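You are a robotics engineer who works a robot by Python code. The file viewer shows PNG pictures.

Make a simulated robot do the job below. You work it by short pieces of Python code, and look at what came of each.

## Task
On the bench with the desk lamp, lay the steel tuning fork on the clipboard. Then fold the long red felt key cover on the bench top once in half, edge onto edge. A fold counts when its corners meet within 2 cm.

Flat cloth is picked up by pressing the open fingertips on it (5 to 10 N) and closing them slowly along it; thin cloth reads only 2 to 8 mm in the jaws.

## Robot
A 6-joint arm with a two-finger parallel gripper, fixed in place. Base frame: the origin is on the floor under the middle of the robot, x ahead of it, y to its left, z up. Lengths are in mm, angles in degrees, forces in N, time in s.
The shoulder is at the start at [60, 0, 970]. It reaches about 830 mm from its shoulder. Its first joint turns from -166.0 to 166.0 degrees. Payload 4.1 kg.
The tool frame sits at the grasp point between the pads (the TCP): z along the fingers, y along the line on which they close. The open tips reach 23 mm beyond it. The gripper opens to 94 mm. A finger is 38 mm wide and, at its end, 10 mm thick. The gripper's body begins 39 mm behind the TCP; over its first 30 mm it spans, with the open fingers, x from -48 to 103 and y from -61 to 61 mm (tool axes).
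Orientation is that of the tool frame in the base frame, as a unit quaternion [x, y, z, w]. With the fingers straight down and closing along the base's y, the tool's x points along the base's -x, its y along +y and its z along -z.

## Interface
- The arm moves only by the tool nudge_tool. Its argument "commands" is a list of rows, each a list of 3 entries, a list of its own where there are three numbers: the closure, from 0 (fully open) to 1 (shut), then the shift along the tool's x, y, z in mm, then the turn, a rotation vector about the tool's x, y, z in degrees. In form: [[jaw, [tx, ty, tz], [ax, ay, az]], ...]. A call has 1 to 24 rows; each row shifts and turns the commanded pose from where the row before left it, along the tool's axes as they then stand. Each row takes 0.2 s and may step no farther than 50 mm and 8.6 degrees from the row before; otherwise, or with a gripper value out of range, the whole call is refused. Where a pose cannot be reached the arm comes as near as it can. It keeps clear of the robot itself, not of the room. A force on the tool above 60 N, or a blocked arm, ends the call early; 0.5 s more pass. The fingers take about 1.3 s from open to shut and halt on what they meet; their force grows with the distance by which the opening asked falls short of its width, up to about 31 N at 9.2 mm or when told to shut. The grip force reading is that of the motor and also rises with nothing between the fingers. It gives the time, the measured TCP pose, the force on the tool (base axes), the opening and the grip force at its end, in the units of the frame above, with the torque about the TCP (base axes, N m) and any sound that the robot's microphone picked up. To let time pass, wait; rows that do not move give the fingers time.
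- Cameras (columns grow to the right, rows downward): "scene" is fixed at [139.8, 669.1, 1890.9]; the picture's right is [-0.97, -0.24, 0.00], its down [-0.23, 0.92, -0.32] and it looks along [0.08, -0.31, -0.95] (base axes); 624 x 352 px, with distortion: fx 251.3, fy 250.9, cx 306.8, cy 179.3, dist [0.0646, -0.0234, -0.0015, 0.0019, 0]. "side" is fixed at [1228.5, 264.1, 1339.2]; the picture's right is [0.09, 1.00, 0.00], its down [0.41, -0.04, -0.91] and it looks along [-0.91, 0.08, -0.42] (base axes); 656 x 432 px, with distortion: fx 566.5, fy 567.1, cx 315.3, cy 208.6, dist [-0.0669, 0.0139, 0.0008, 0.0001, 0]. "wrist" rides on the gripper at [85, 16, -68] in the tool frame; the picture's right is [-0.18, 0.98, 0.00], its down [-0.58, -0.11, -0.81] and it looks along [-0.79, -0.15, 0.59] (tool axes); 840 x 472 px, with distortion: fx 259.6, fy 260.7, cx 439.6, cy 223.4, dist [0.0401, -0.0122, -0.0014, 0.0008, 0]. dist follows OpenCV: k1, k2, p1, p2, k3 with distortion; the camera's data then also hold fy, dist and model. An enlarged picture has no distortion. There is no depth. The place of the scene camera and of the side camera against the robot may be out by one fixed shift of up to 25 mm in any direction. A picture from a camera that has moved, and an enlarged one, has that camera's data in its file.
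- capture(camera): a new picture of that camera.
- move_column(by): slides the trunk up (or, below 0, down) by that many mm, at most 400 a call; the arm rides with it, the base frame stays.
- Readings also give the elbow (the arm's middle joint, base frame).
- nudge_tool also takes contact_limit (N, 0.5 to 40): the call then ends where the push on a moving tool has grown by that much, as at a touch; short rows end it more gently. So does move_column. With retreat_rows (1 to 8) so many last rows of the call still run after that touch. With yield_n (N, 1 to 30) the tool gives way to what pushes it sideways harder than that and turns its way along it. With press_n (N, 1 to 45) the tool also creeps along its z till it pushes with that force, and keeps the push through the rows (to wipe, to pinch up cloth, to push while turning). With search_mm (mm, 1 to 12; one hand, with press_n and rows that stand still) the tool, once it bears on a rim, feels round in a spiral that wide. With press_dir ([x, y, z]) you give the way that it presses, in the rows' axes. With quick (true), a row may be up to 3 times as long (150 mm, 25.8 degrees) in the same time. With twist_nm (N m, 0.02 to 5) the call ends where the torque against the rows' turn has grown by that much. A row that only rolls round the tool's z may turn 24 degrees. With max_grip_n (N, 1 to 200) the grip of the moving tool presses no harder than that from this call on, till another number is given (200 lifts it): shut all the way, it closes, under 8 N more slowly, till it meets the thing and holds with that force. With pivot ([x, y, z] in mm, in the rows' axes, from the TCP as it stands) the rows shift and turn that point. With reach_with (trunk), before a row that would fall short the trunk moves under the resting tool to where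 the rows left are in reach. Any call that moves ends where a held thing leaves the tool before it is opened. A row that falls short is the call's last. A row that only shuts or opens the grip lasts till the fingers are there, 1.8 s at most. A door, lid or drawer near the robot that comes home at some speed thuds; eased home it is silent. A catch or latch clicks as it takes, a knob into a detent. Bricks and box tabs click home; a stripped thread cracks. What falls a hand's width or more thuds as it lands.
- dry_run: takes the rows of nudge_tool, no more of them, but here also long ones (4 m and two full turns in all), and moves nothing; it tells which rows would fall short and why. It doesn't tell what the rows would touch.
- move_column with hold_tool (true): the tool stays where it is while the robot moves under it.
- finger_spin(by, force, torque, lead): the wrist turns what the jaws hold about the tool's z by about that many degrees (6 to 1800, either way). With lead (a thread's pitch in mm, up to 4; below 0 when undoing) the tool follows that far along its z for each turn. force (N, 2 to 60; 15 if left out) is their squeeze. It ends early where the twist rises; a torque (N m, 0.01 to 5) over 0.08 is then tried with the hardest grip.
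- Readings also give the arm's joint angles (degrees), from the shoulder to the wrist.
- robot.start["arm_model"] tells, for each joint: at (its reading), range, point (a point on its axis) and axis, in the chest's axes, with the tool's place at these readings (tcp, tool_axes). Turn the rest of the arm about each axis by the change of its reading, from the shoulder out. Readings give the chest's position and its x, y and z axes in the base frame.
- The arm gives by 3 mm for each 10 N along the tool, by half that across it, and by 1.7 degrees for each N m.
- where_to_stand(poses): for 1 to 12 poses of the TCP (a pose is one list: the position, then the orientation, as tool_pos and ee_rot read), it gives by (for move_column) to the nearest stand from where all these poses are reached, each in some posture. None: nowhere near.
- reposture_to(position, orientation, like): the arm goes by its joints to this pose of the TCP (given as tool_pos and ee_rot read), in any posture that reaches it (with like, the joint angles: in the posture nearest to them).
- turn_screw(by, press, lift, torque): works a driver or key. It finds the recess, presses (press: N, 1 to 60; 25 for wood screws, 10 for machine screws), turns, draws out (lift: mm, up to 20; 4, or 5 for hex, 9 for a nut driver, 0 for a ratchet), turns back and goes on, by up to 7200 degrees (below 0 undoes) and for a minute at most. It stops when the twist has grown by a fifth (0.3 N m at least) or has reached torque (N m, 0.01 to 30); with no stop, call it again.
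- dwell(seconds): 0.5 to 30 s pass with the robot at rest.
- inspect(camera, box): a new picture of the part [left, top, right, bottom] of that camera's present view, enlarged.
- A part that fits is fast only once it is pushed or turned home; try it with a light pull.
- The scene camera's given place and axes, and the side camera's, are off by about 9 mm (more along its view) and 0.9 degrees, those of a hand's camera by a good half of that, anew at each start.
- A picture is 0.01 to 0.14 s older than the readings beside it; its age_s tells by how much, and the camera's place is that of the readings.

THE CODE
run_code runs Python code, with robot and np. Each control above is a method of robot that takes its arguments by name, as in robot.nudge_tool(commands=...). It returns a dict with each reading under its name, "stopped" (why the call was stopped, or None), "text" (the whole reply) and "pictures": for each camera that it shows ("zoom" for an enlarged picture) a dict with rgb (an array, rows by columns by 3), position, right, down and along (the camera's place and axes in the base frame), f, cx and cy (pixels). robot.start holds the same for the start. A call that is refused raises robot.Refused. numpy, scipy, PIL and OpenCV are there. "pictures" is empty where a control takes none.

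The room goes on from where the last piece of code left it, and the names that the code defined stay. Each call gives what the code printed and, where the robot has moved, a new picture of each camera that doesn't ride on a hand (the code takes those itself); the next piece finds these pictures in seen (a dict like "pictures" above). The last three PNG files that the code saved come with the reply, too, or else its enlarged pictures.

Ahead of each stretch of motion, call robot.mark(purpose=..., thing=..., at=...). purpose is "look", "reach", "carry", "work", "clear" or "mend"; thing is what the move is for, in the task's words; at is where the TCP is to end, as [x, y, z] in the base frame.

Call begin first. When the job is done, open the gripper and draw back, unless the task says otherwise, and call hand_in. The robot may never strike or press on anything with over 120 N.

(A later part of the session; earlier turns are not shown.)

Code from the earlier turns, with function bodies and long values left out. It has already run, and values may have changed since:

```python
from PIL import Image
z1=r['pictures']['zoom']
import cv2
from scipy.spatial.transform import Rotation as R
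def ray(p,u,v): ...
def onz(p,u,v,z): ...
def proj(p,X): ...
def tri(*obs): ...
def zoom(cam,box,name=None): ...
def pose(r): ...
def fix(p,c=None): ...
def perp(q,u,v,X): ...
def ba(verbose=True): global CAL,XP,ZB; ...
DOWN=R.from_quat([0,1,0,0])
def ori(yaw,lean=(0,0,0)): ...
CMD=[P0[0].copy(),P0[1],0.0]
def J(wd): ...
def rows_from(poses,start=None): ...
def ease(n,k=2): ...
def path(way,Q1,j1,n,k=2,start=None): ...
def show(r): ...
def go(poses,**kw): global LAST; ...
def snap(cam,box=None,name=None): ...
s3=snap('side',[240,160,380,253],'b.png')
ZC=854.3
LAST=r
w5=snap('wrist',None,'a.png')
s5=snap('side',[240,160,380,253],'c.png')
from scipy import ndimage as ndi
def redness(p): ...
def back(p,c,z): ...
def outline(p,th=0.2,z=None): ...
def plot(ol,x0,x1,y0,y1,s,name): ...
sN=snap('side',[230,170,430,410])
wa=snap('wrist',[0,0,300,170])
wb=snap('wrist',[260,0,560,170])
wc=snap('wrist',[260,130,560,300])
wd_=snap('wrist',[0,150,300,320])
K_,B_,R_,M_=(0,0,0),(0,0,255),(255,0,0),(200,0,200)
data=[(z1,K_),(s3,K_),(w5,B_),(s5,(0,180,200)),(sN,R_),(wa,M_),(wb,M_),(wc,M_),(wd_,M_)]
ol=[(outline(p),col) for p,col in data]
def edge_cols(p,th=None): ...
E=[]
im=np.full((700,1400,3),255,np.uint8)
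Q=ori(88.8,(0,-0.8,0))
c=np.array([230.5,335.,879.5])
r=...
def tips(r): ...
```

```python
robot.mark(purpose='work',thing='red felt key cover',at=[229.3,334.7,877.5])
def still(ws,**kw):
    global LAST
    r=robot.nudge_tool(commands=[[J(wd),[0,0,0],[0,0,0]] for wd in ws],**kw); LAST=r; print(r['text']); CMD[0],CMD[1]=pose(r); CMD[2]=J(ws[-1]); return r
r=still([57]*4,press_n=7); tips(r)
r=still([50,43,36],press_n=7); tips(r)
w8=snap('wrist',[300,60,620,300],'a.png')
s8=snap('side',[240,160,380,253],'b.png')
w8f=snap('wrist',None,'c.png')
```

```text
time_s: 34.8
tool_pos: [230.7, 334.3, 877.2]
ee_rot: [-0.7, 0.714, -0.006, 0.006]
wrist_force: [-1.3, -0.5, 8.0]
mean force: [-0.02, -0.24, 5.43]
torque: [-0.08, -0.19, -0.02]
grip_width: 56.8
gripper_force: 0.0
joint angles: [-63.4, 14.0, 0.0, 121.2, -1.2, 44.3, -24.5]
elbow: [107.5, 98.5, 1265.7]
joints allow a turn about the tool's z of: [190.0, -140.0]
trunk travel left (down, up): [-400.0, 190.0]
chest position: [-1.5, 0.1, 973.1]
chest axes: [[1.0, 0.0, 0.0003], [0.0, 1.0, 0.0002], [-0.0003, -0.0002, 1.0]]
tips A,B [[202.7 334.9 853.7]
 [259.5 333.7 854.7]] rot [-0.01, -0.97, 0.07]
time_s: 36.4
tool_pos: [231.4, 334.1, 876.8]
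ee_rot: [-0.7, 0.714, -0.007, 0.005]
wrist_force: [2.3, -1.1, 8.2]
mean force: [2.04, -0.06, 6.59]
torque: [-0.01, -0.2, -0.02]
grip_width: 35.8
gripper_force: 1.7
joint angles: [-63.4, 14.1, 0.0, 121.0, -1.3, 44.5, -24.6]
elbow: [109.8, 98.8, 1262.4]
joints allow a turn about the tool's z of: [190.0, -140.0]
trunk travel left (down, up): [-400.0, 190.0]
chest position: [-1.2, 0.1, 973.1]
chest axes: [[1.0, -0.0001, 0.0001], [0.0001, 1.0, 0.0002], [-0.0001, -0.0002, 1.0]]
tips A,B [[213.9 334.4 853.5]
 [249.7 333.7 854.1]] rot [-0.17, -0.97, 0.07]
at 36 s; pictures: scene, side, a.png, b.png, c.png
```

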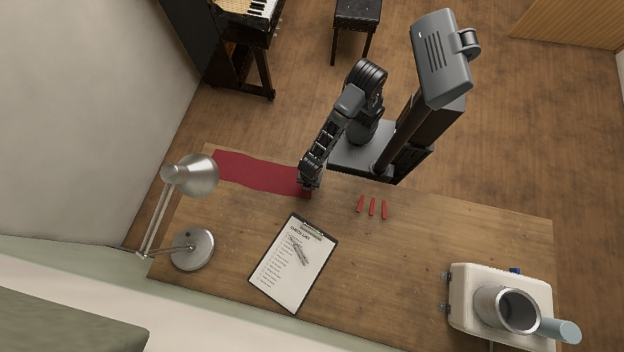

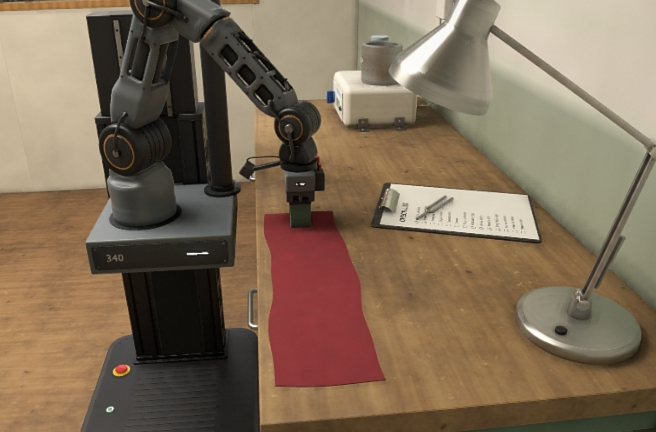

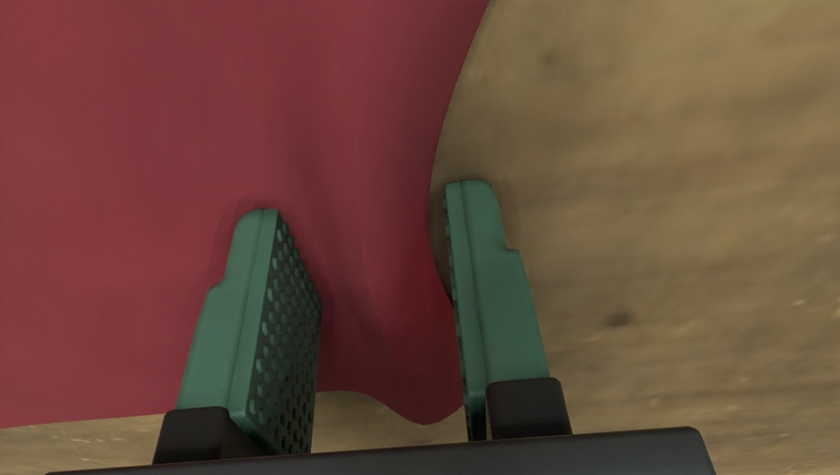

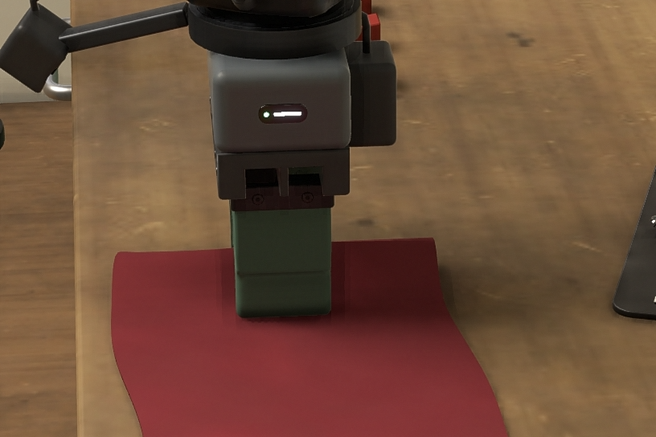

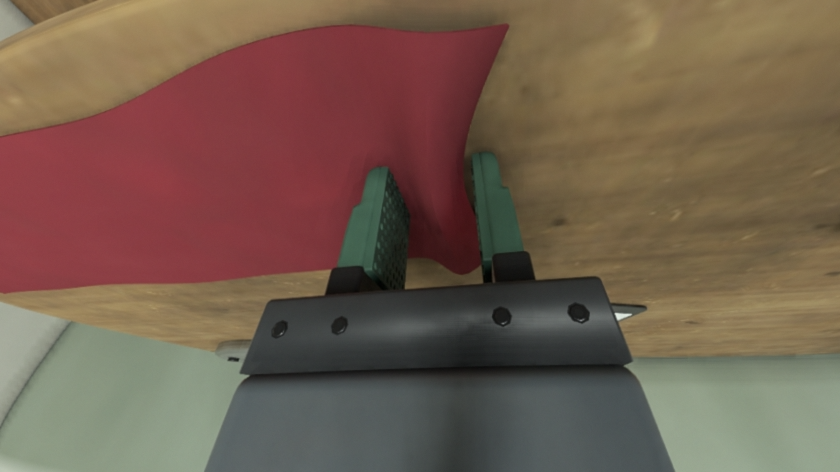

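```python
r=still([29,22,15,8,0,0],press_n=6); tips(r)
w9=snap('wrist',[300,60,620,300],'a.png')
s9=snap('side',[240,160,380,253],'b.png')
w9f=snap('wrist',None,'c.png')
```

```text
time_s: 39.0
tool_pos: [229.5, 335.8, 876.5]
ee_rot: [-0.699, 0.715, -0.005, 0.005]
wrist_force: [-0.2, -1.6, 9.1]
mean force: [1.3, -0.14, 6.19]
torque: [-0.02, -0.04, -0.01]
grip_width: 3.1
gripper_force: 21.5
joint angles: [-63.3, 14.0, 0.0, 121.1, -1.0, 44.5, -24.8]
elbow: [109.8, 98.8, 1262.4]
joints allow a turn about the tool's z of: [190.0, -140.0]
trunk travel left (down, up): [-400.0, 190.0]
chest position: [-1.4, 0.1, 973.1]
chest axes: [[1.0, 0.0, 0.0003], [0.0, 1.0, 0.0003], [-0.0003, -0.0003, 1.0]]
tips A,B [[228.3 335.8 853.5]
 [231.4 335.8 853.5]] rot [-0.01, -0.81, -0.1]
at 39 s; pictures: scene, side, a.png, b.png, c.png
```

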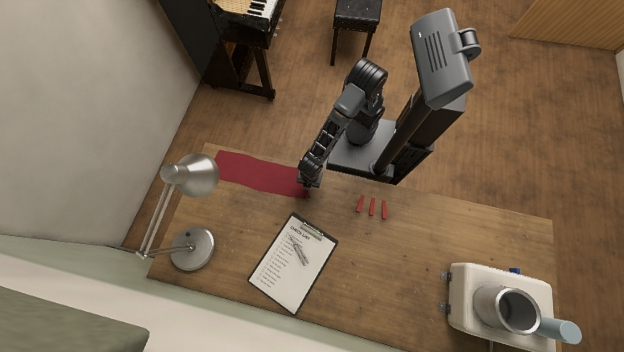

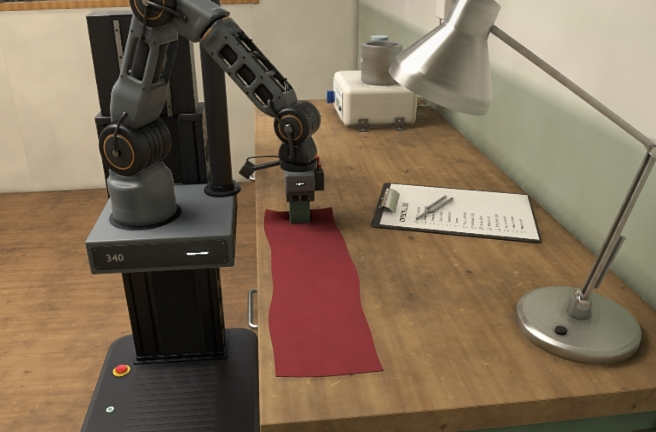

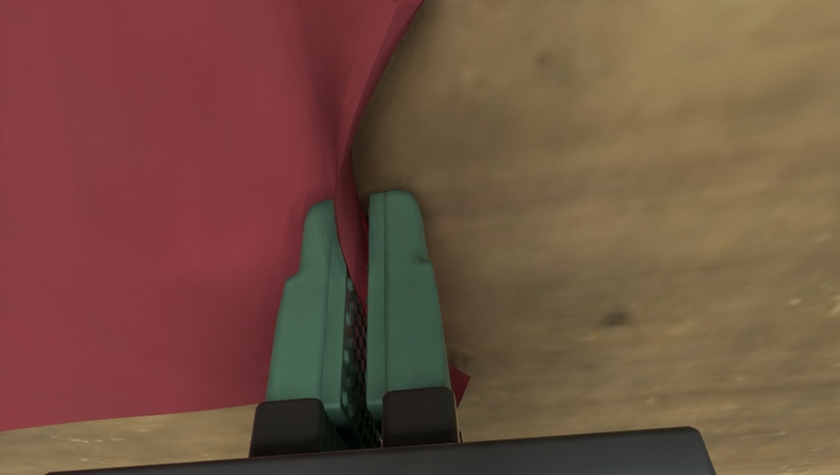

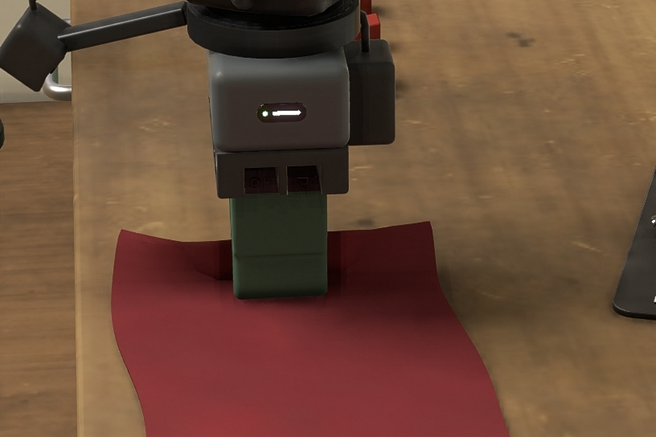

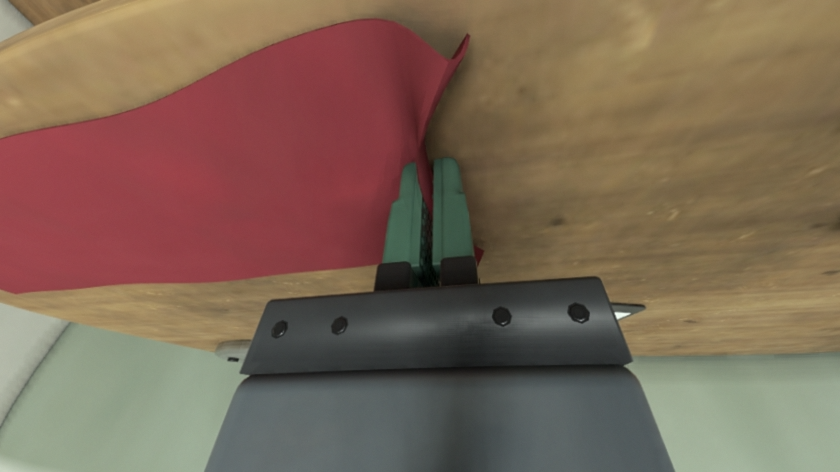

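```python
sB=snap('side',[260,320,400,413],'a.png')
o=outline(sB)
def corner(o,d): return o[np.argmax(o[:,:2]@np.array(d))]
B1=corner(o,[1,-1]);B2=corner(o,[1,1]);print(B1,B2,o[np.argmax(o[:,0])])
ZT=853.5
def tipose(x,y,h,lean,yaw=88.5):
    Q=ori(yaw,(0,-lean,0)); return np.array([x,y,ZT+h])-Q.apply([0,0,23]),Q
way=[tipose(*a)[0] for a in [(236,336,16,1),(258,336,50,2),(305,336,98,3),(370,336.5,130,4),(430,337,138,5),(495,337,122,6),(550,337,88,7),(588,337,52,8)]]
ps=path(way,tipose(0,0,0,8)[1],1.0,24,k=3)
rows=rows_from(ps); print([round(np.linalg.norm(r[1])) for r in rows])
print(robot.dry_run(commands=rows)['text'])
print(robot.dry_run(commands=rows_from([ps[8],ps[16],ps[-1],(*tipose(630,337,10,8),1.0),(*tipose(640,337,40,11),1.0)]))['text'])
M=np.array([544,491,1179.]);Tp=np.array([551,533,1293.]);ax=(Tp-M)/np.linalg.norm(Tp-M)
u=np.cross(ax,[1,0,0]);u/=np.linalg.norm(u);v=np.cross(ax,u)
LAMP=np.array([M+ax*t+rr*(np.cos(a)*u+np.sin(a)*v) for t,rr in [(0,70),(15,68),(40,55),(80,33),(125,30)] for a in np.linspace(0,6.28,40)])
print([round(float(np.min(np.linalg.norm(LAMP-(p-Q.apply([0,0,177])),axis=1)))) for p,Q,j in ps])
```

```text
[671.8 268.8 854.3] [676.6 406.7 854.3] [678.9 337.1 854.3]
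[5, 10, 16, 21, 21, 21, 21, 21, 21, 21, 21, 21, 21, 21, 21, 21, 21, 21, 21, 21, 21, 16, 11, 5]
every row is in reach
every row is in reach
[313, 306, 296, 281, 266, 251, 236, 221, 205, 190, 175, 160, 146, 133, 122, 113, 107, 104, 105, 110, 117, 124, 130, 133]
at 39 s; pictures: scene, side, a.png
```

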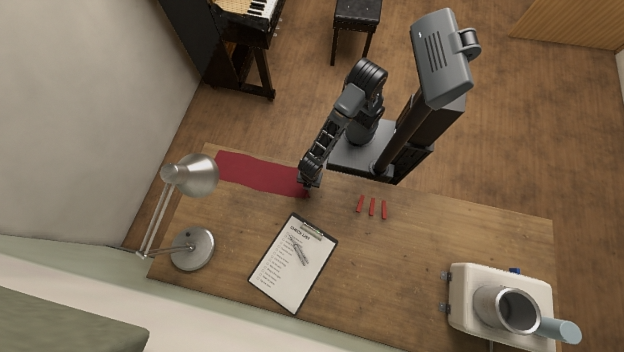

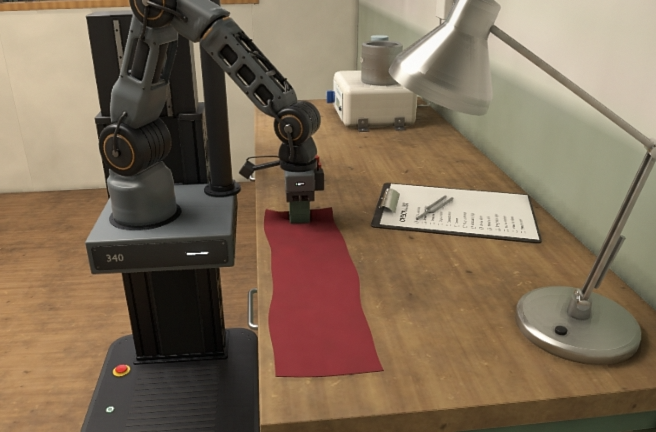

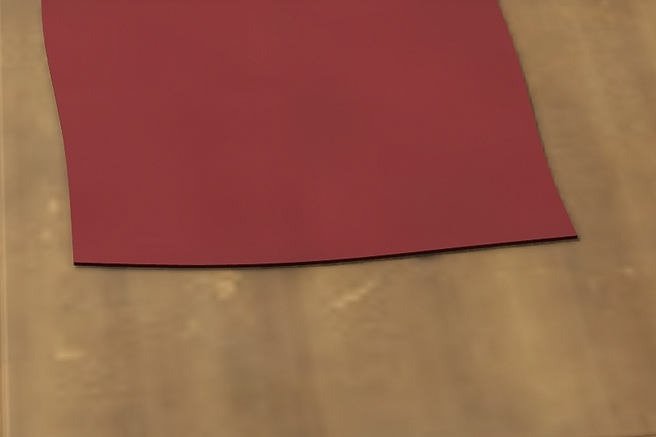

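```python
robot.mark(purpose='work',thing='red felt key cover',at=[622.,338.,890.])
r=go(ps); tips(r)
w10=snap('wrist',None,'a.png')
s10=snap('side',[230,240,450,400],'b.png')
c10=snap('scene',[185,130,305,210],'c.png')
```

```text
time_s: 44.2
tool_pos: [585.9, 336.5, 926.3]
ee_rot: [-0.698, 0.713, -0.048, 0.05]
wrist_force: [-0.5, -0.1, -1.0]
torque: [-0.04, 0.0, -0.03]
grip_width: 3.1
gripper_force: 22.3
joint angles: [-33.9, 51.6, 0.0, 50.8, -4.5, 71.0, -53.7]
elbow: [281.4, 146.5, 1137.8]
joints allow a turn about the tool's z of: [220.0, -110.0]
trunk travel left (down, up): [-400.0, 190.0]
chest position: [-1.1, 0.5, 973.0]
chest axes: [[1.0, 0.0, -0.0001], [0.0, 1.0, -0.0002], [0.0001, 0.0002, 1.0]]
tips A,B [[587.5 336.6 903.3]
 [590.6 336.5 903.7]] rot [0.08, -7.95, -0.02]
at 44 s; pictures: scene, side, a.png, b.png, c.png
```

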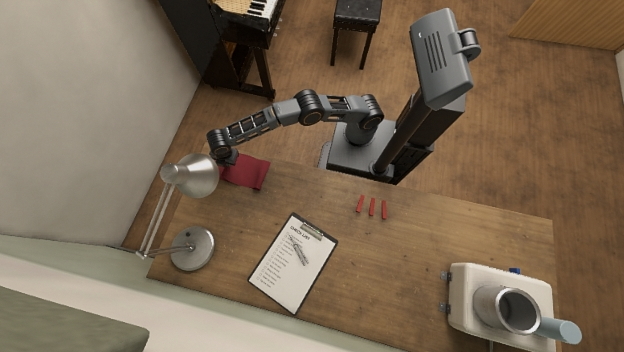

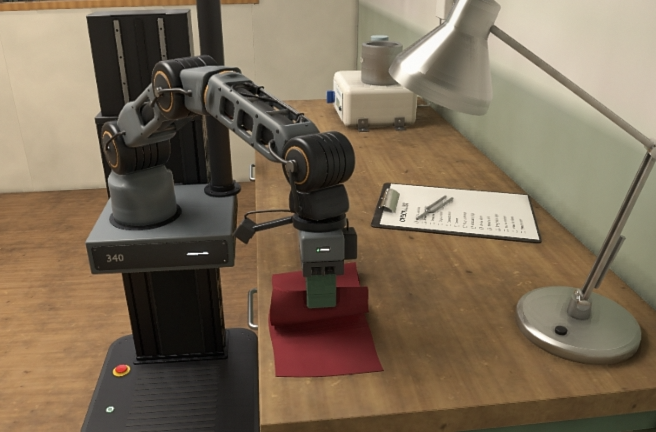

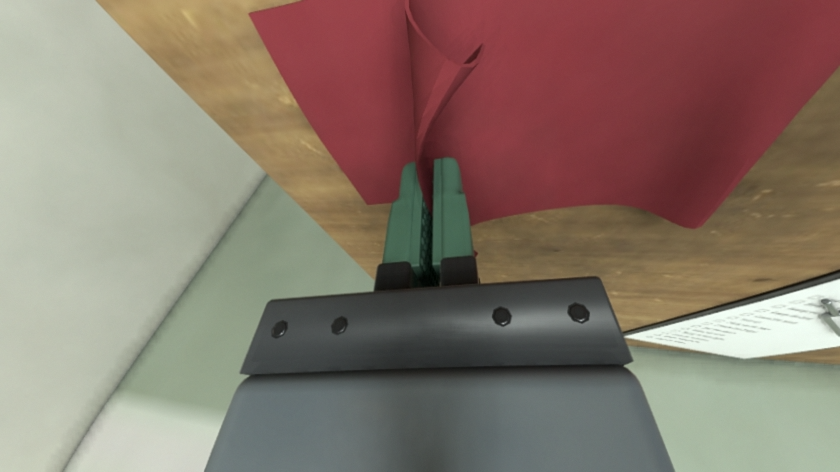

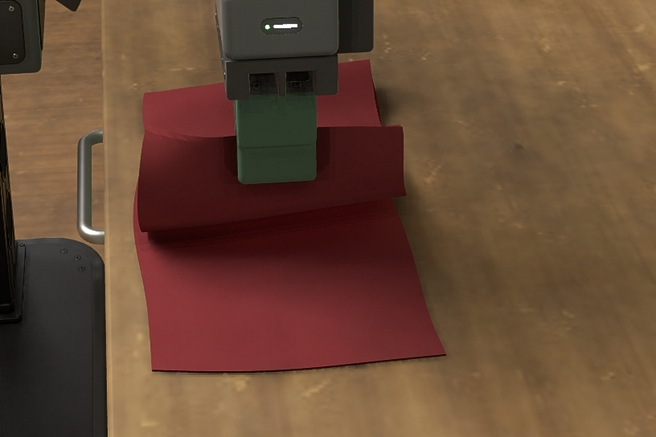

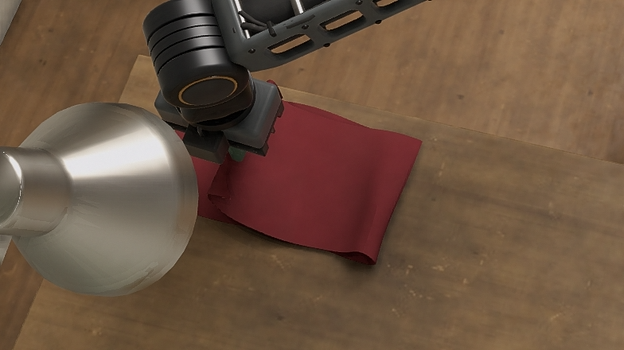

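```python
a10=snap('wrist',[340,0,560,170],'a.png')
b10=snap('side',[262,262,382,342],'b.png')
c10b=snap('scene',[205,145,275,195],'c.png')
for u,v in [(152,370),(445,354)]: print(back(s10,[(u,v)],ZC))
print(back(w10,[(250,13),(368,204)],ZC))
print(tri((fix(s10),144,93),(fix(c10),422,141)),tri((fix(s10),369,60),(fix(c10),375,263)))
```

```text
[[671.1 268.8 854.3]]
[[675.6 406.8 854.3]]
[[669.1 268.9 854.3]
 [673.  404.9 854.3]]
(array([424.2, 274.2, 854. ]), [0.4, 0.4]) (array([427.5, 414.1, 869.5]), [1.7, 1.7])
at 44 s; pictures: a.png, b.png, c.png
```

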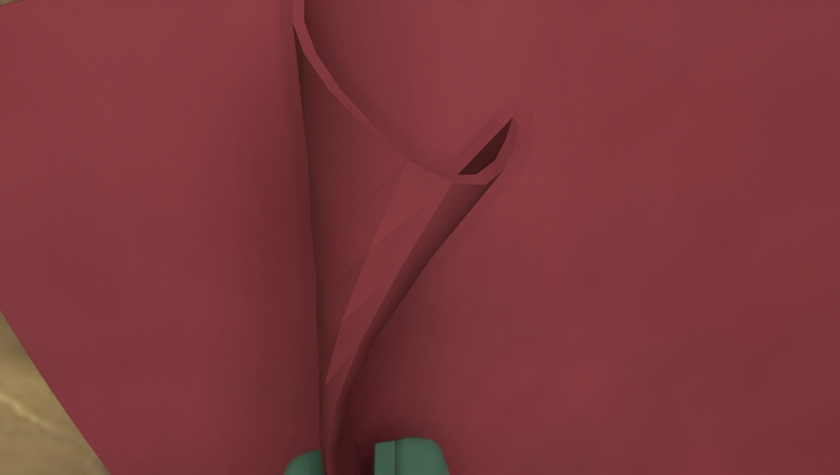

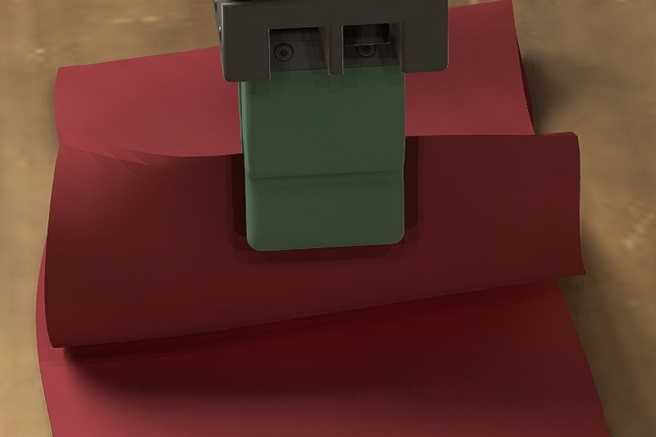

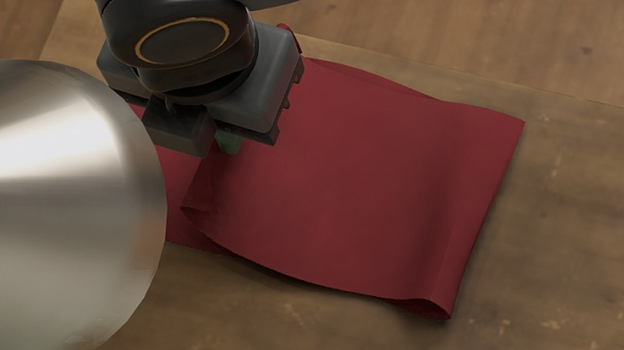

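```python
print('crease -y',tri((fix(a10),475,180),(fix(b10),58,148)))
print('crease -y',tri((fix(a10),475,180),(fix(c10b),286,26)))
print('front -y',tri((fix(a10),298,20),(fix(b10),47,260)))
print('crease +y',tri((fix(b10),575,134),(fix(c10b),210,208)),tri((fix(b10),575,134),(fix(c10b),182,208)))
print('bottom +y',tri((fix(b10),585,274),(fix(c10b),182,208)))
o_,d_=ray(fix(a10),512,119)
for y in (262,266,270,274,278,282): 
    X=o_+d_*(y-o_[1])/d_[1]; print(X,proj(fix(c10b),X),proj(fix(b10),X))
for nm,(u,v) in {'p0':(298,5),'p1':(310,52),'p2':(370,125),'p3':(450,178),'p4':(495,172)}.items():
    o_,d_=ray(fix(a10),u,v); X=o_+d_*(272-o_[1])/d_[1]; print(nm,X,proj(fix(b10),X))
a=snap('scene',[222,140,252,160],'a.png'); b=snap('scene',[215,162,245,182],'b.png'); c=snap('wrist',[440,215,520,280],'c.png')
```

```text
crease -y (array([565.4, 273.8, 918. ]), [2.9, 2.9])
crease -y (array([565.3, 274.5, 925. ]), [1.4, 1.4])
front -y (array([584. , 267.6, 895.7]), [0.7, 0.7])
crease +y (array([575. , 399.9, 918.1]), [2.9, 2.9]) (array([587.3, 401.6, 924.8]), [1.3, 1.3])
bottom +y (array([602.1, 397.7, 894.4]), [3.3, 3.3])
[559.4 262.  945.9] [[294.8  -5.3]] [[16.1 38.8]]
[560.1 266.  935.3] [[296.3   8.1]] [[33.9 75.2]]
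[560.7 270.  924.7] [[297.8  21.4]] [[ 51.4 111.2]]
[561.4 274.  914.1] [[299.3  34.4]] [[ 68.8 146.8]]
[562.1 278.  903.6] [[300.7  47.3]] [[ 85.9 182. ]]
[562.7 282.  893. ] [[302.2  59.9]] [[102.9 216.8]]
p0 [589.5 272.  874.6] [[ 70.9 340.2]]
p1 [584.3 272.  892.9] [[ 67.5 268.2]]
p2 [574.  272.  915.5] [[ 62.6 170. ]]
p3 [565.6 272.  928.3] [[ 59.4 108.7]]
p4 [562.  272.  928.5] [[ 58.9 100.7]]
at 44 s; pictures: a.png, b.png, c.png
```

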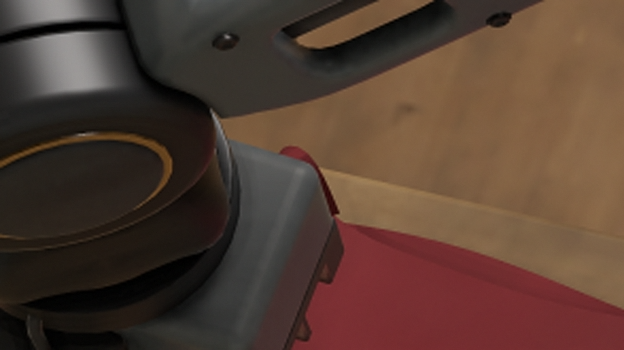

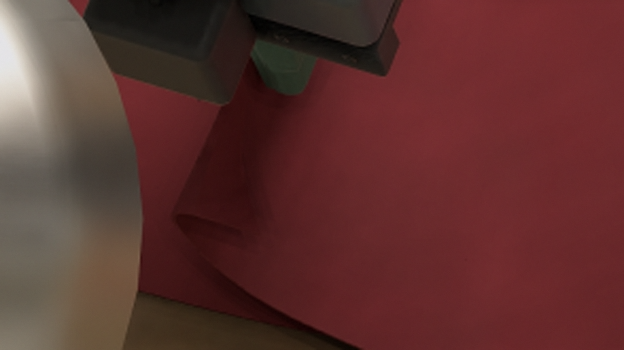

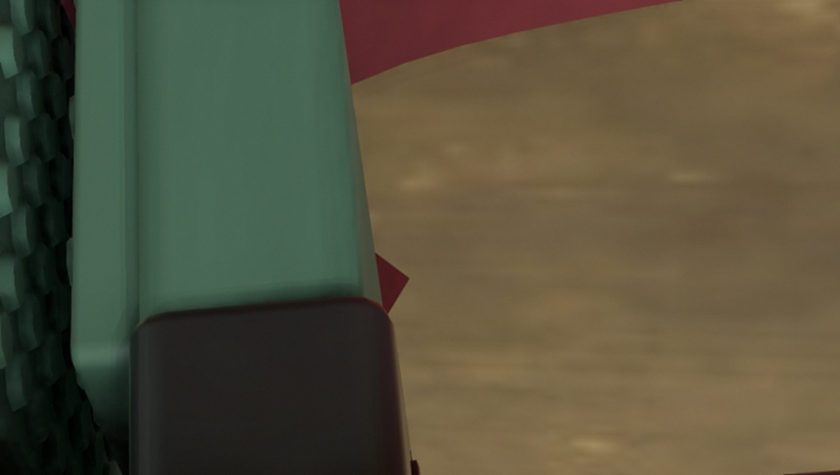

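```python
robot.mark(purpose='work',thing='red felt key cover',at=[620.,337.,883.])
way=[tipose(*a)[0] for a in [(604,337,40,7),(617,337,23,7),(623,337,8,7)]]
ps=path(way,tipose(0,0,0,7)[1],1.0,8,k=2)
print(robot.dry_run(commands=rows_from(ps))['text'])
r=go(ps); tips(r)
w11=snap('wrist',None,'a.png')
s11=snap('side',[240,255,420,400],'b.png')
c11=snap('scene',[195,135,285,200],'c.png')
```

```text
every row is in reach
time_s: 46.4
tool_pos: [621.5, 336.8, 882.6]
ee_rot: [-0.699, 0.713, -0.041, 0.043]
wrist_force: [0.2, 0.6, 0.9]
torque: [-0.01, 0.0, 0.02]
grip_width: 2.7
gripper_force: 21.8
joint angles: [-32.0, 64.4, 0.0, 34.6, -3.7, 75.2, -56.2]
elbow: [313.0, 158.5, 1072.1]
joints allow a turn about the tool's z of: [220.0, -110.0]
trunk travel left (down, up): [-400.0, 190.0]
chest position: [-1.2, 0.5, 973.0]
chest axes: [[1.0, 0.0, 0.0], [0.0, 1.0, -0.0002], [0.0, 0.0002, 1.0]]
tips A,B [[622.9 336.9 859.6]
 [625.6 336.8 859.9]] rot [0.09, -6.81, 0.06]
at 46 s; pictures: scene, side, a.png, b.png, c.png
```

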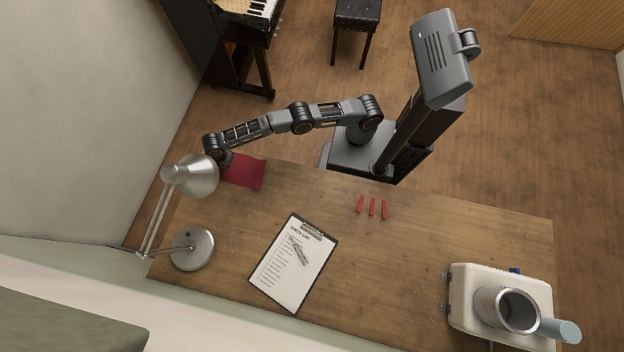

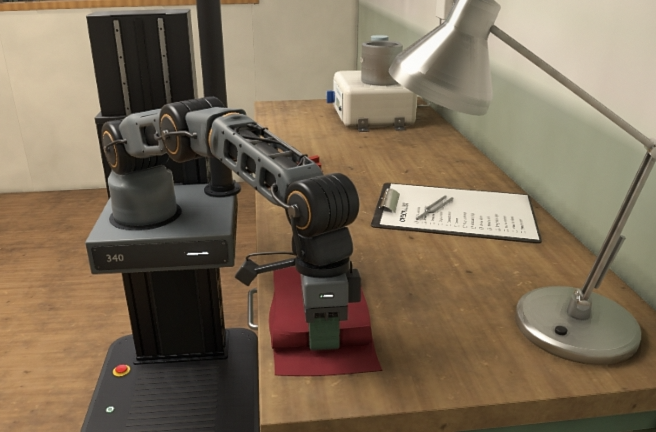

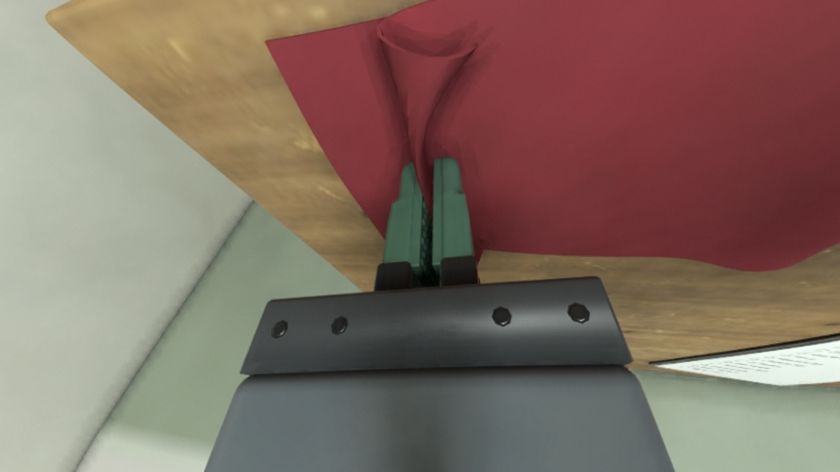

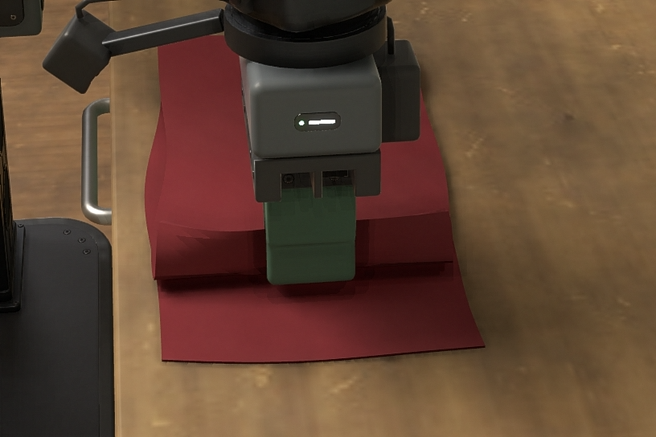

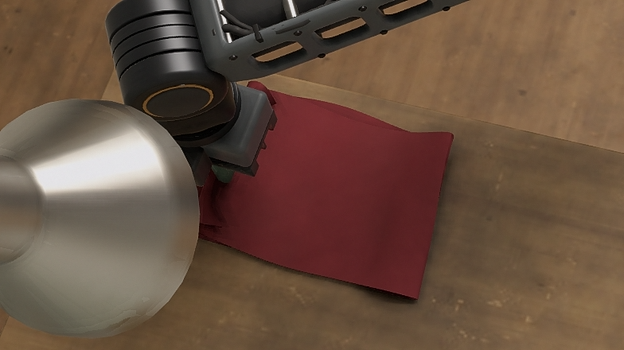

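```python
a11=snap('wrist',[330,0,560,180],'a.png')
robot.mark(purpose='clear',thing='red felt key cover',at=[613.,337.,885.])
c=CMD[0].copy(); Q=CMD[1]
r=go([(c+[-2,0,0.5],Q,J(12)),(c+[-5,0,1.5],Q,J(18)),(c+[-7,0,3],Q,J(18)),(c+[-7,0,3],Q,J(18))]); tips(r)
a12=snap('wrist',[300,0,600,260],'b.png')
s12=snap('side',[240,275,420,400],'c.png')
```

```text
time_s: 47.4
tool_pos: [613.6, 337.6, 885.4]
ee_rot: [-0.699, 0.712, -0.042, 0.043]
wrist_force: [-0.4, 0.3, 0.9]
torque: [0.01, 0.01, 0.01]
grip_width: 17.5
gripper_force: 0.1
joint angles: [-32.3, 61.6, 0.0, 39.5, -3.8, 73.1, -55.7]
elbow: [307.7, 155.5, 1087.0]
joints allow a turn about the tool's z of: [220.0, -110.0]
trunk travel left (down, up): [-400.0, 190.0]
chest position: [-1.2, 0.4, 973.0]
chest axes: [[1.0, 0.0, 0.0], [0.0, 1.0, -0.0001], [0.0, 0.0001, 1.0]]
tips A,B [[607.7 337.8 861.5]
 [625.  337.4 863.6]] rot [0.01, -6.89, 0.14]
at 47 s; pictures: scene, side, a.png, b.png, c.png
```

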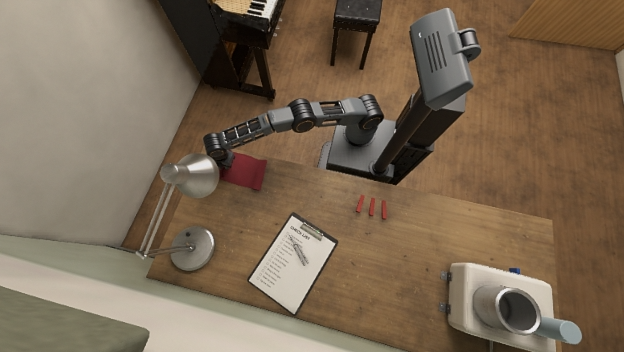

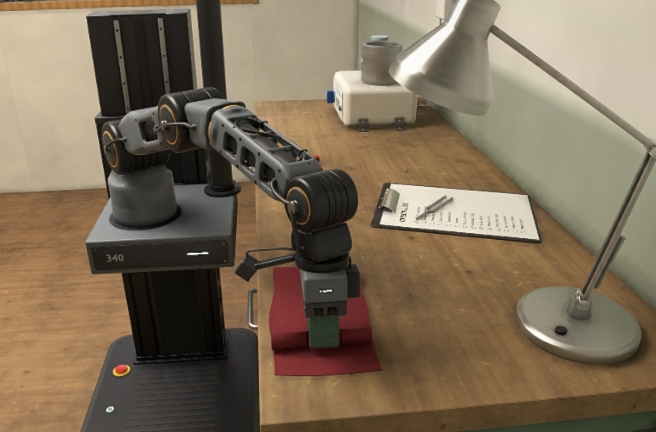

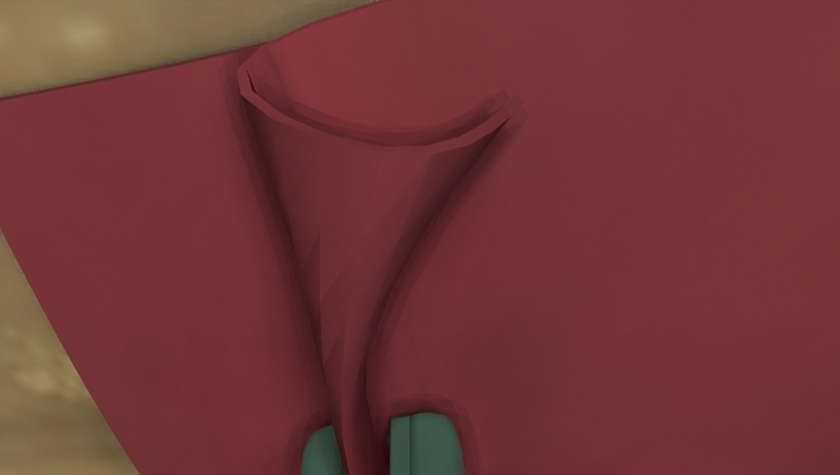

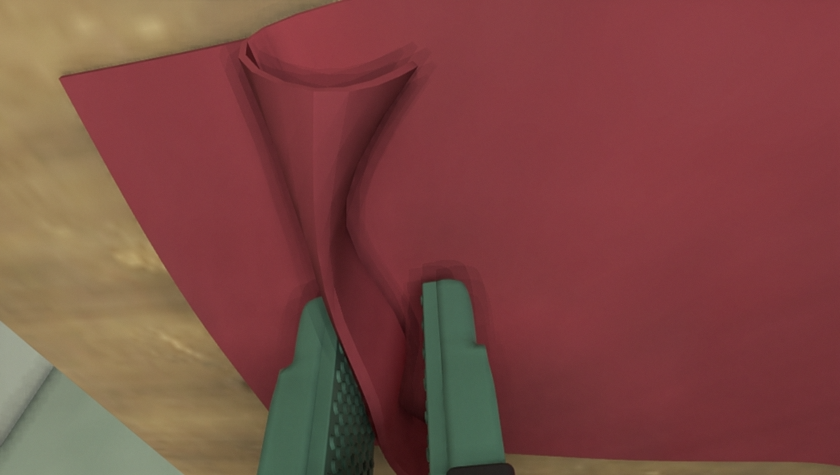

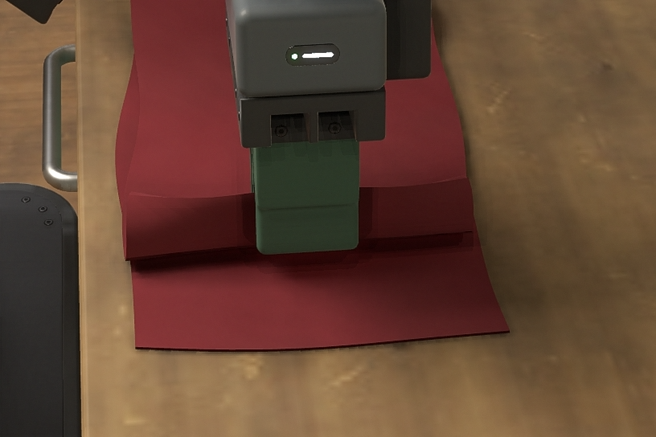

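```python
robot.mark(purpose='clear',thing='red felt key cover',at=[600.,337.,888.])
c=CMD[0].copy(); Q=CMD[1]
r=go([(c+[-3,0,1],Q,J(30)),(c+[-8,0,2],Q,J(44)),(c+[-13,0,3],Q,J(44)),(c+[-13,0,3],Q,J(44))]); tips(r)
a13=snap('wrist',[260,0,600,290],'a.png')
s13=snap('side',[240,275,420,400],'b.png')
c13=snap('scene',[195,135,265,185],'c.png')
```

```text
time_s: 48.6
tool_pos: [599.5, 336.1, 887.6]
ee_rot: [-0.699, 0.712, -0.042, 0.043]
wrist_force: [0.0, -0.8, 0.1]
torque: [-0.02, 0.0, 0.0]
grip_width: 43.8
gripper_force: 0.0
joint angles: [-32.9, 57.7, 0.0, 46.2, -3.9, 70.4, -54.9]
elbow: [296.2, 153.5, 1104.4]
joints allow a turn about the tool's z of: [220.0, -110.0]
trunk travel left (down, up): [-400.0, 190.0]
chest position: [-1.2, 0.4, 973.0]
chest axes: [[1.0, 0.0, 0.0], [0.0, 1.0, -0.0001], [0.0, 0.0001, 1.0]]
tips A,B [[580.5 336.5 862.1]
 [624.  335.7 867.4]] rot [0.01, -6.89, 0.14]
at 49 s; pictures: scene, side, a.png, b.png, c.png
```

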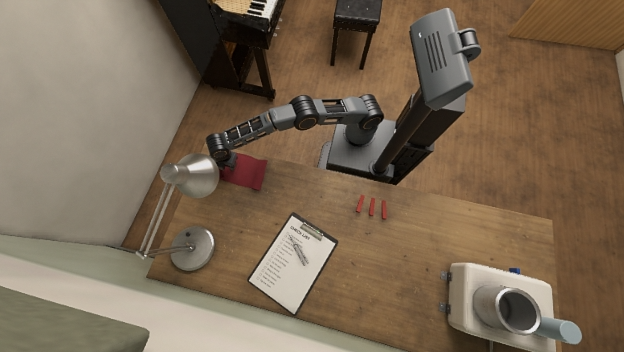

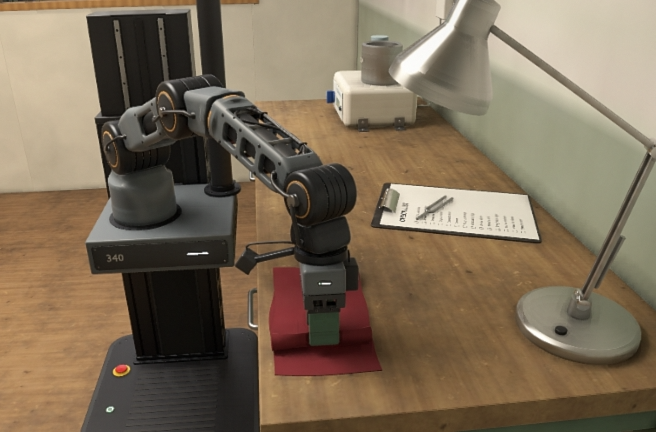

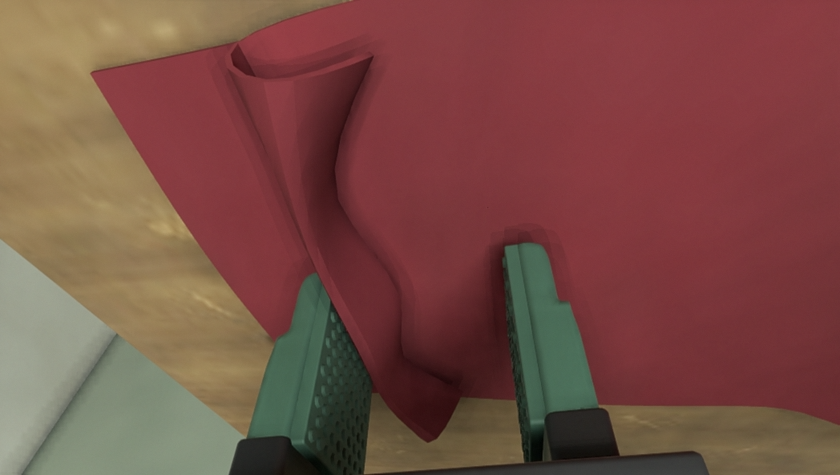

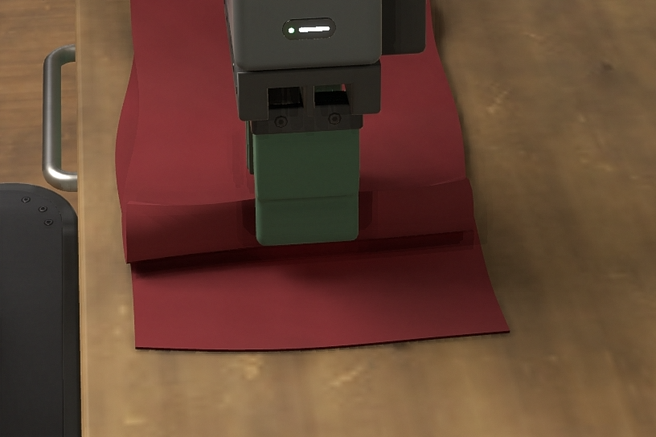

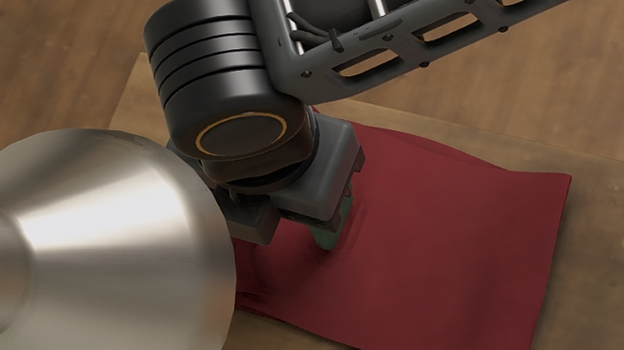

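```python
def ony(p,u,v,y):
    o,d=ray(fix(p),u,v); return o+d*(y-o[1])/d[1]
print('free edge at z=858 / 866')
for u,v in [(372,56),(345,120),(335,180),(355,232),(400,285),(403,355),(460,386)]: print((u,v),back(a13,[(u,v)],858)[0],back(a13,[(u,v)],866)[0])
print('+y side'); 
for u,v in [(460,386),(460,400),(432,441),(372,392)]: print((u,v),ony(a13,u,v,398),ony(a13,u,v,404))
print('crease +y',tri((fix(a13),432,441),(fix(s13),469,179)))
print('crease -y',tri((fix(a13),275,78),(fix(s13),125,205)))
print('front -y',tri((fix(a13),235,45),(fix(s13),128,262)))
print('lower corner',back(a13,[(92,72)],ZC),back(s13,[(135,347),(509,331)],ZC))
a=snap('wrist',[320,0,440,80],'a.png'); b=snap('wrist',[370,170,500,285],'b.png'); c=snap('side',[262,315,382,385],'c.png')
```

```text
free edge at z=858 / 866
(372, 56) [603.9 273.9 858. ] [601.5 271.4 866. ]
(345, 120) [613.7 284.5 858. ] [610.4 281.1 866. ]
(335, 180) [621.4 297.8 858. ] [617.5 293.2 866. ]
(355, 232) [621.9 313.3 858. ] [617.9 307.4 866. ]
(400, 285) [614.7 334.  858. ] [611.3 326.4 866. ]
(403, 355) [623.3 369.7 858. ] [619.2 359.1 866. ]
(460, 386) [605.  391.9 858. ] [602.4 379.4 866. ]
+y side
(460, 386) [606.2 398.  854.1] [607.4 404.  850.2]
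(460, 400) [605.7 398.  861. ] [606.9 404.  857.4]
(432, 441) [615.4 398.  879.7] [617.  404.  876.9]
(372, 392) [645.3 398.  856.6] [648.1 404.  852.9]
crease +y (array([615.9, 401. , 878.8]), [0.6, 0.6])
crease -y (array([614.6, 267.4, 877.8]), [0.7, 0.7])
front -y (array([628.3, 266.9, 861.2]), [0.1, 0.1])
lower corner [[667.9 268.1 854.3]] [[668.2 267.7 854.3]
 [675.  405.5 854.3]]
at 49 s; pictures: a.png, b.png, c.png
```

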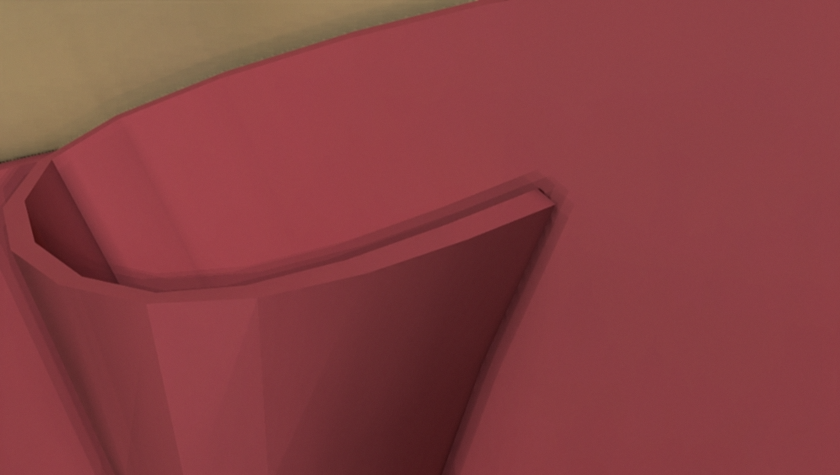

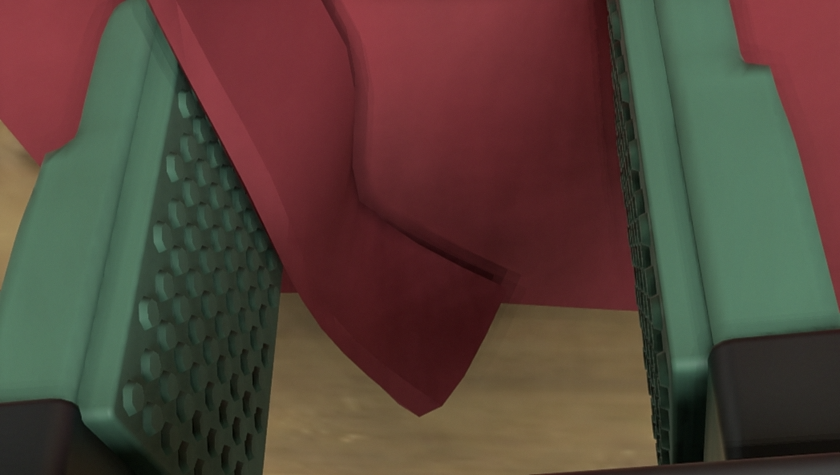

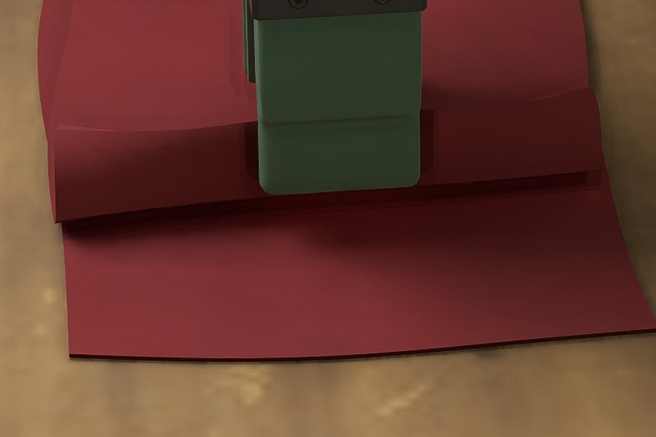

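```python
robot.mark(purpose='work',thing='red felt key cover',at=[626.,337.,890.])
c=CMD[0].copy(); Q=CMD[1]
ps=[(c+[5,0,0.5],Q,J(44)),(c+[15,0,1],Q,J(44)),(c+[25,0,1.5],Q,J(44))]
print(robot.dry_run(commands=rows_from(ps))['text'])
print(robot.dry_run(commands=rows_from([(c+[50,0,1.5],Q,0.5),(c+[70,0,20],ori(88.5,(0,-12,0)),0.5),(c+[95,0,25],ori(88.5,(0,-20,0)),0.5)]))['text'])
r=go(ps); tips(r)
a14=snap('wrist',[300,0,640,290],'a.png')
s14=snap('side',[255,305,395,395],'b.png')
```

```text
every row is in reach
would fall short: row 1, 2 (row 1: the arm is stretched; short by 17.0 mm and 0.0 degrees; no clear posture reaches the last pose from here; it does with the tool turned by [-1.0, -30.0, 0.0] degrees about the base axes; with reach_with the robot looks for a place from which the rows are in reach)
time_s: 49.8
tool_pos: [624.9, 337.2, 889.5]
ee_rot: [-0.699, 0.713, -0.041, 0.043]
wrist_force: [0.6, -0.7, -0.9]
torque: [-0.03, 0.0, 0.02]
grip_width: 43.9
gripper_force: 0.0
joint angles: [-31.7, 66.5, 0.0, 29.5, -3.6, 78.2, -56.7]
elbow: [316.3, 157.2, 1061.4]
joints allow a turn about the tool's z of: [220.0, -110.0]
trunk travel left (down, up): [-400.0, 190.0]
chest position: [-1.1, 0.5, 973.0]
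chest axes: [[1.0, 0.0, -0.0001], [0.0, 1.0, -0.0002], [0.0001, 0.0002, 1.0]]
tips A,B [[605.8 337.7 864.1]
 [649.4 336.8 869.3]] rot [0.09, -6.81, 0.06]
at 50 s; pictures: scene, side, a.png, b.png
```

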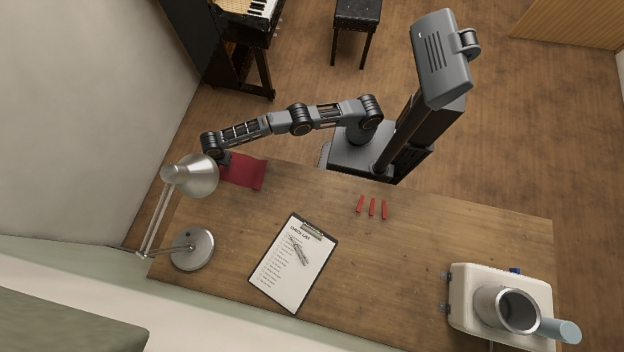

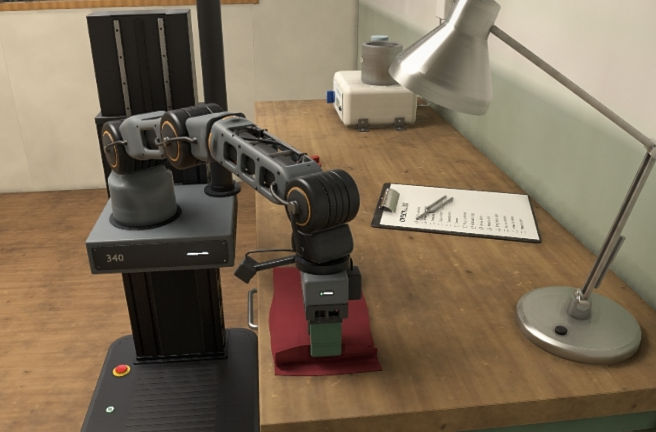

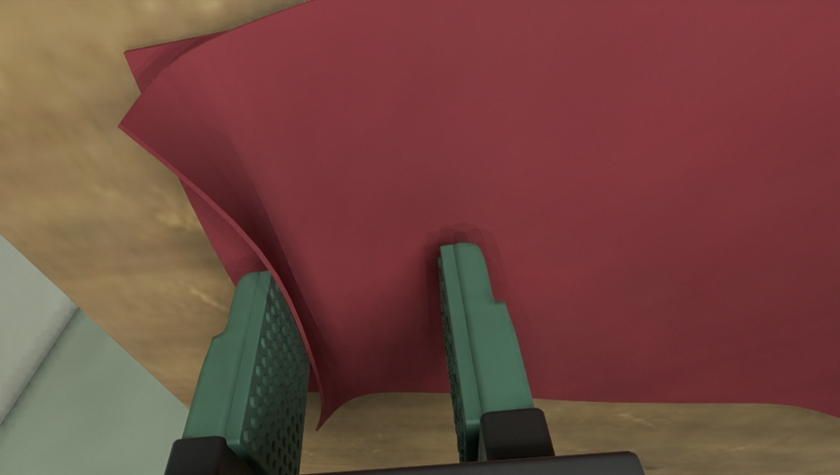

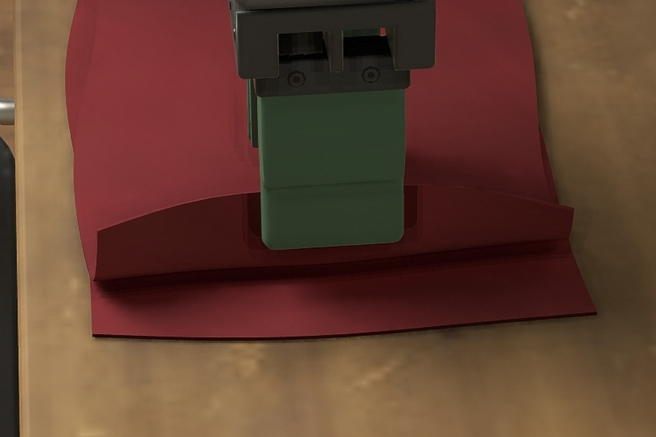

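```python
robot.mark(purpose='clear',thing='red felt key cover',at=[618.,336.,930.])
c=CMD[0].copy(); Q=CMD[1]
ps=[(c+d,Q,0.0) for d in np.array([[0,0,1.5],[0,0,4],[0,0,9],[-1,0,17],[-3,0,28],[-6,-1,38]])]
print(robot.dry_run(commands=rows_from(ps))['text'])
r=go(ps); tips(r)
w15=snap('wrist',None,'a.png')
s15=snap('side',[255,300,405,400],'b.png')
c15=snap('scene',[195,135,285,200],'c.png')
```

```text
every row is in reach
time_s: 51.8
tool_pos: [619.8, 335.8, 929.0]
ee_rot: [-0.699, 0.713, -0.042, 0.043]
wrist_force: [0.1, -0.1, -0.6]
torque: [0.0, -0.03, 0.0]
grip_width: 94.0
gripper_force: 0.1
joint angles: [-31.9, 63.9, 0.0, 27.7, -3.6, 82.4, -56.7]
elbow: [311.5, 156.9, 1074.2]
joints allow a turn about the tool's z of: [220.0, -110.0]
trunk travel left (down, up): [-400.0, 190.0]
chest position: [-1.1, 0.5, 973.0]
chest axes: [[1.0, 0.0, -0.0001], [0.0, 1.0, -0.0002], [0.0001, 0.0002, 1.0]]
tips A,B [[575.9 336.7 900.5]
 [669.2 334.9 911.8]] rot [0.01, -6.89, 0.06]
at 52 s; pictures: scene, side, a.png, b.png, c.png
```

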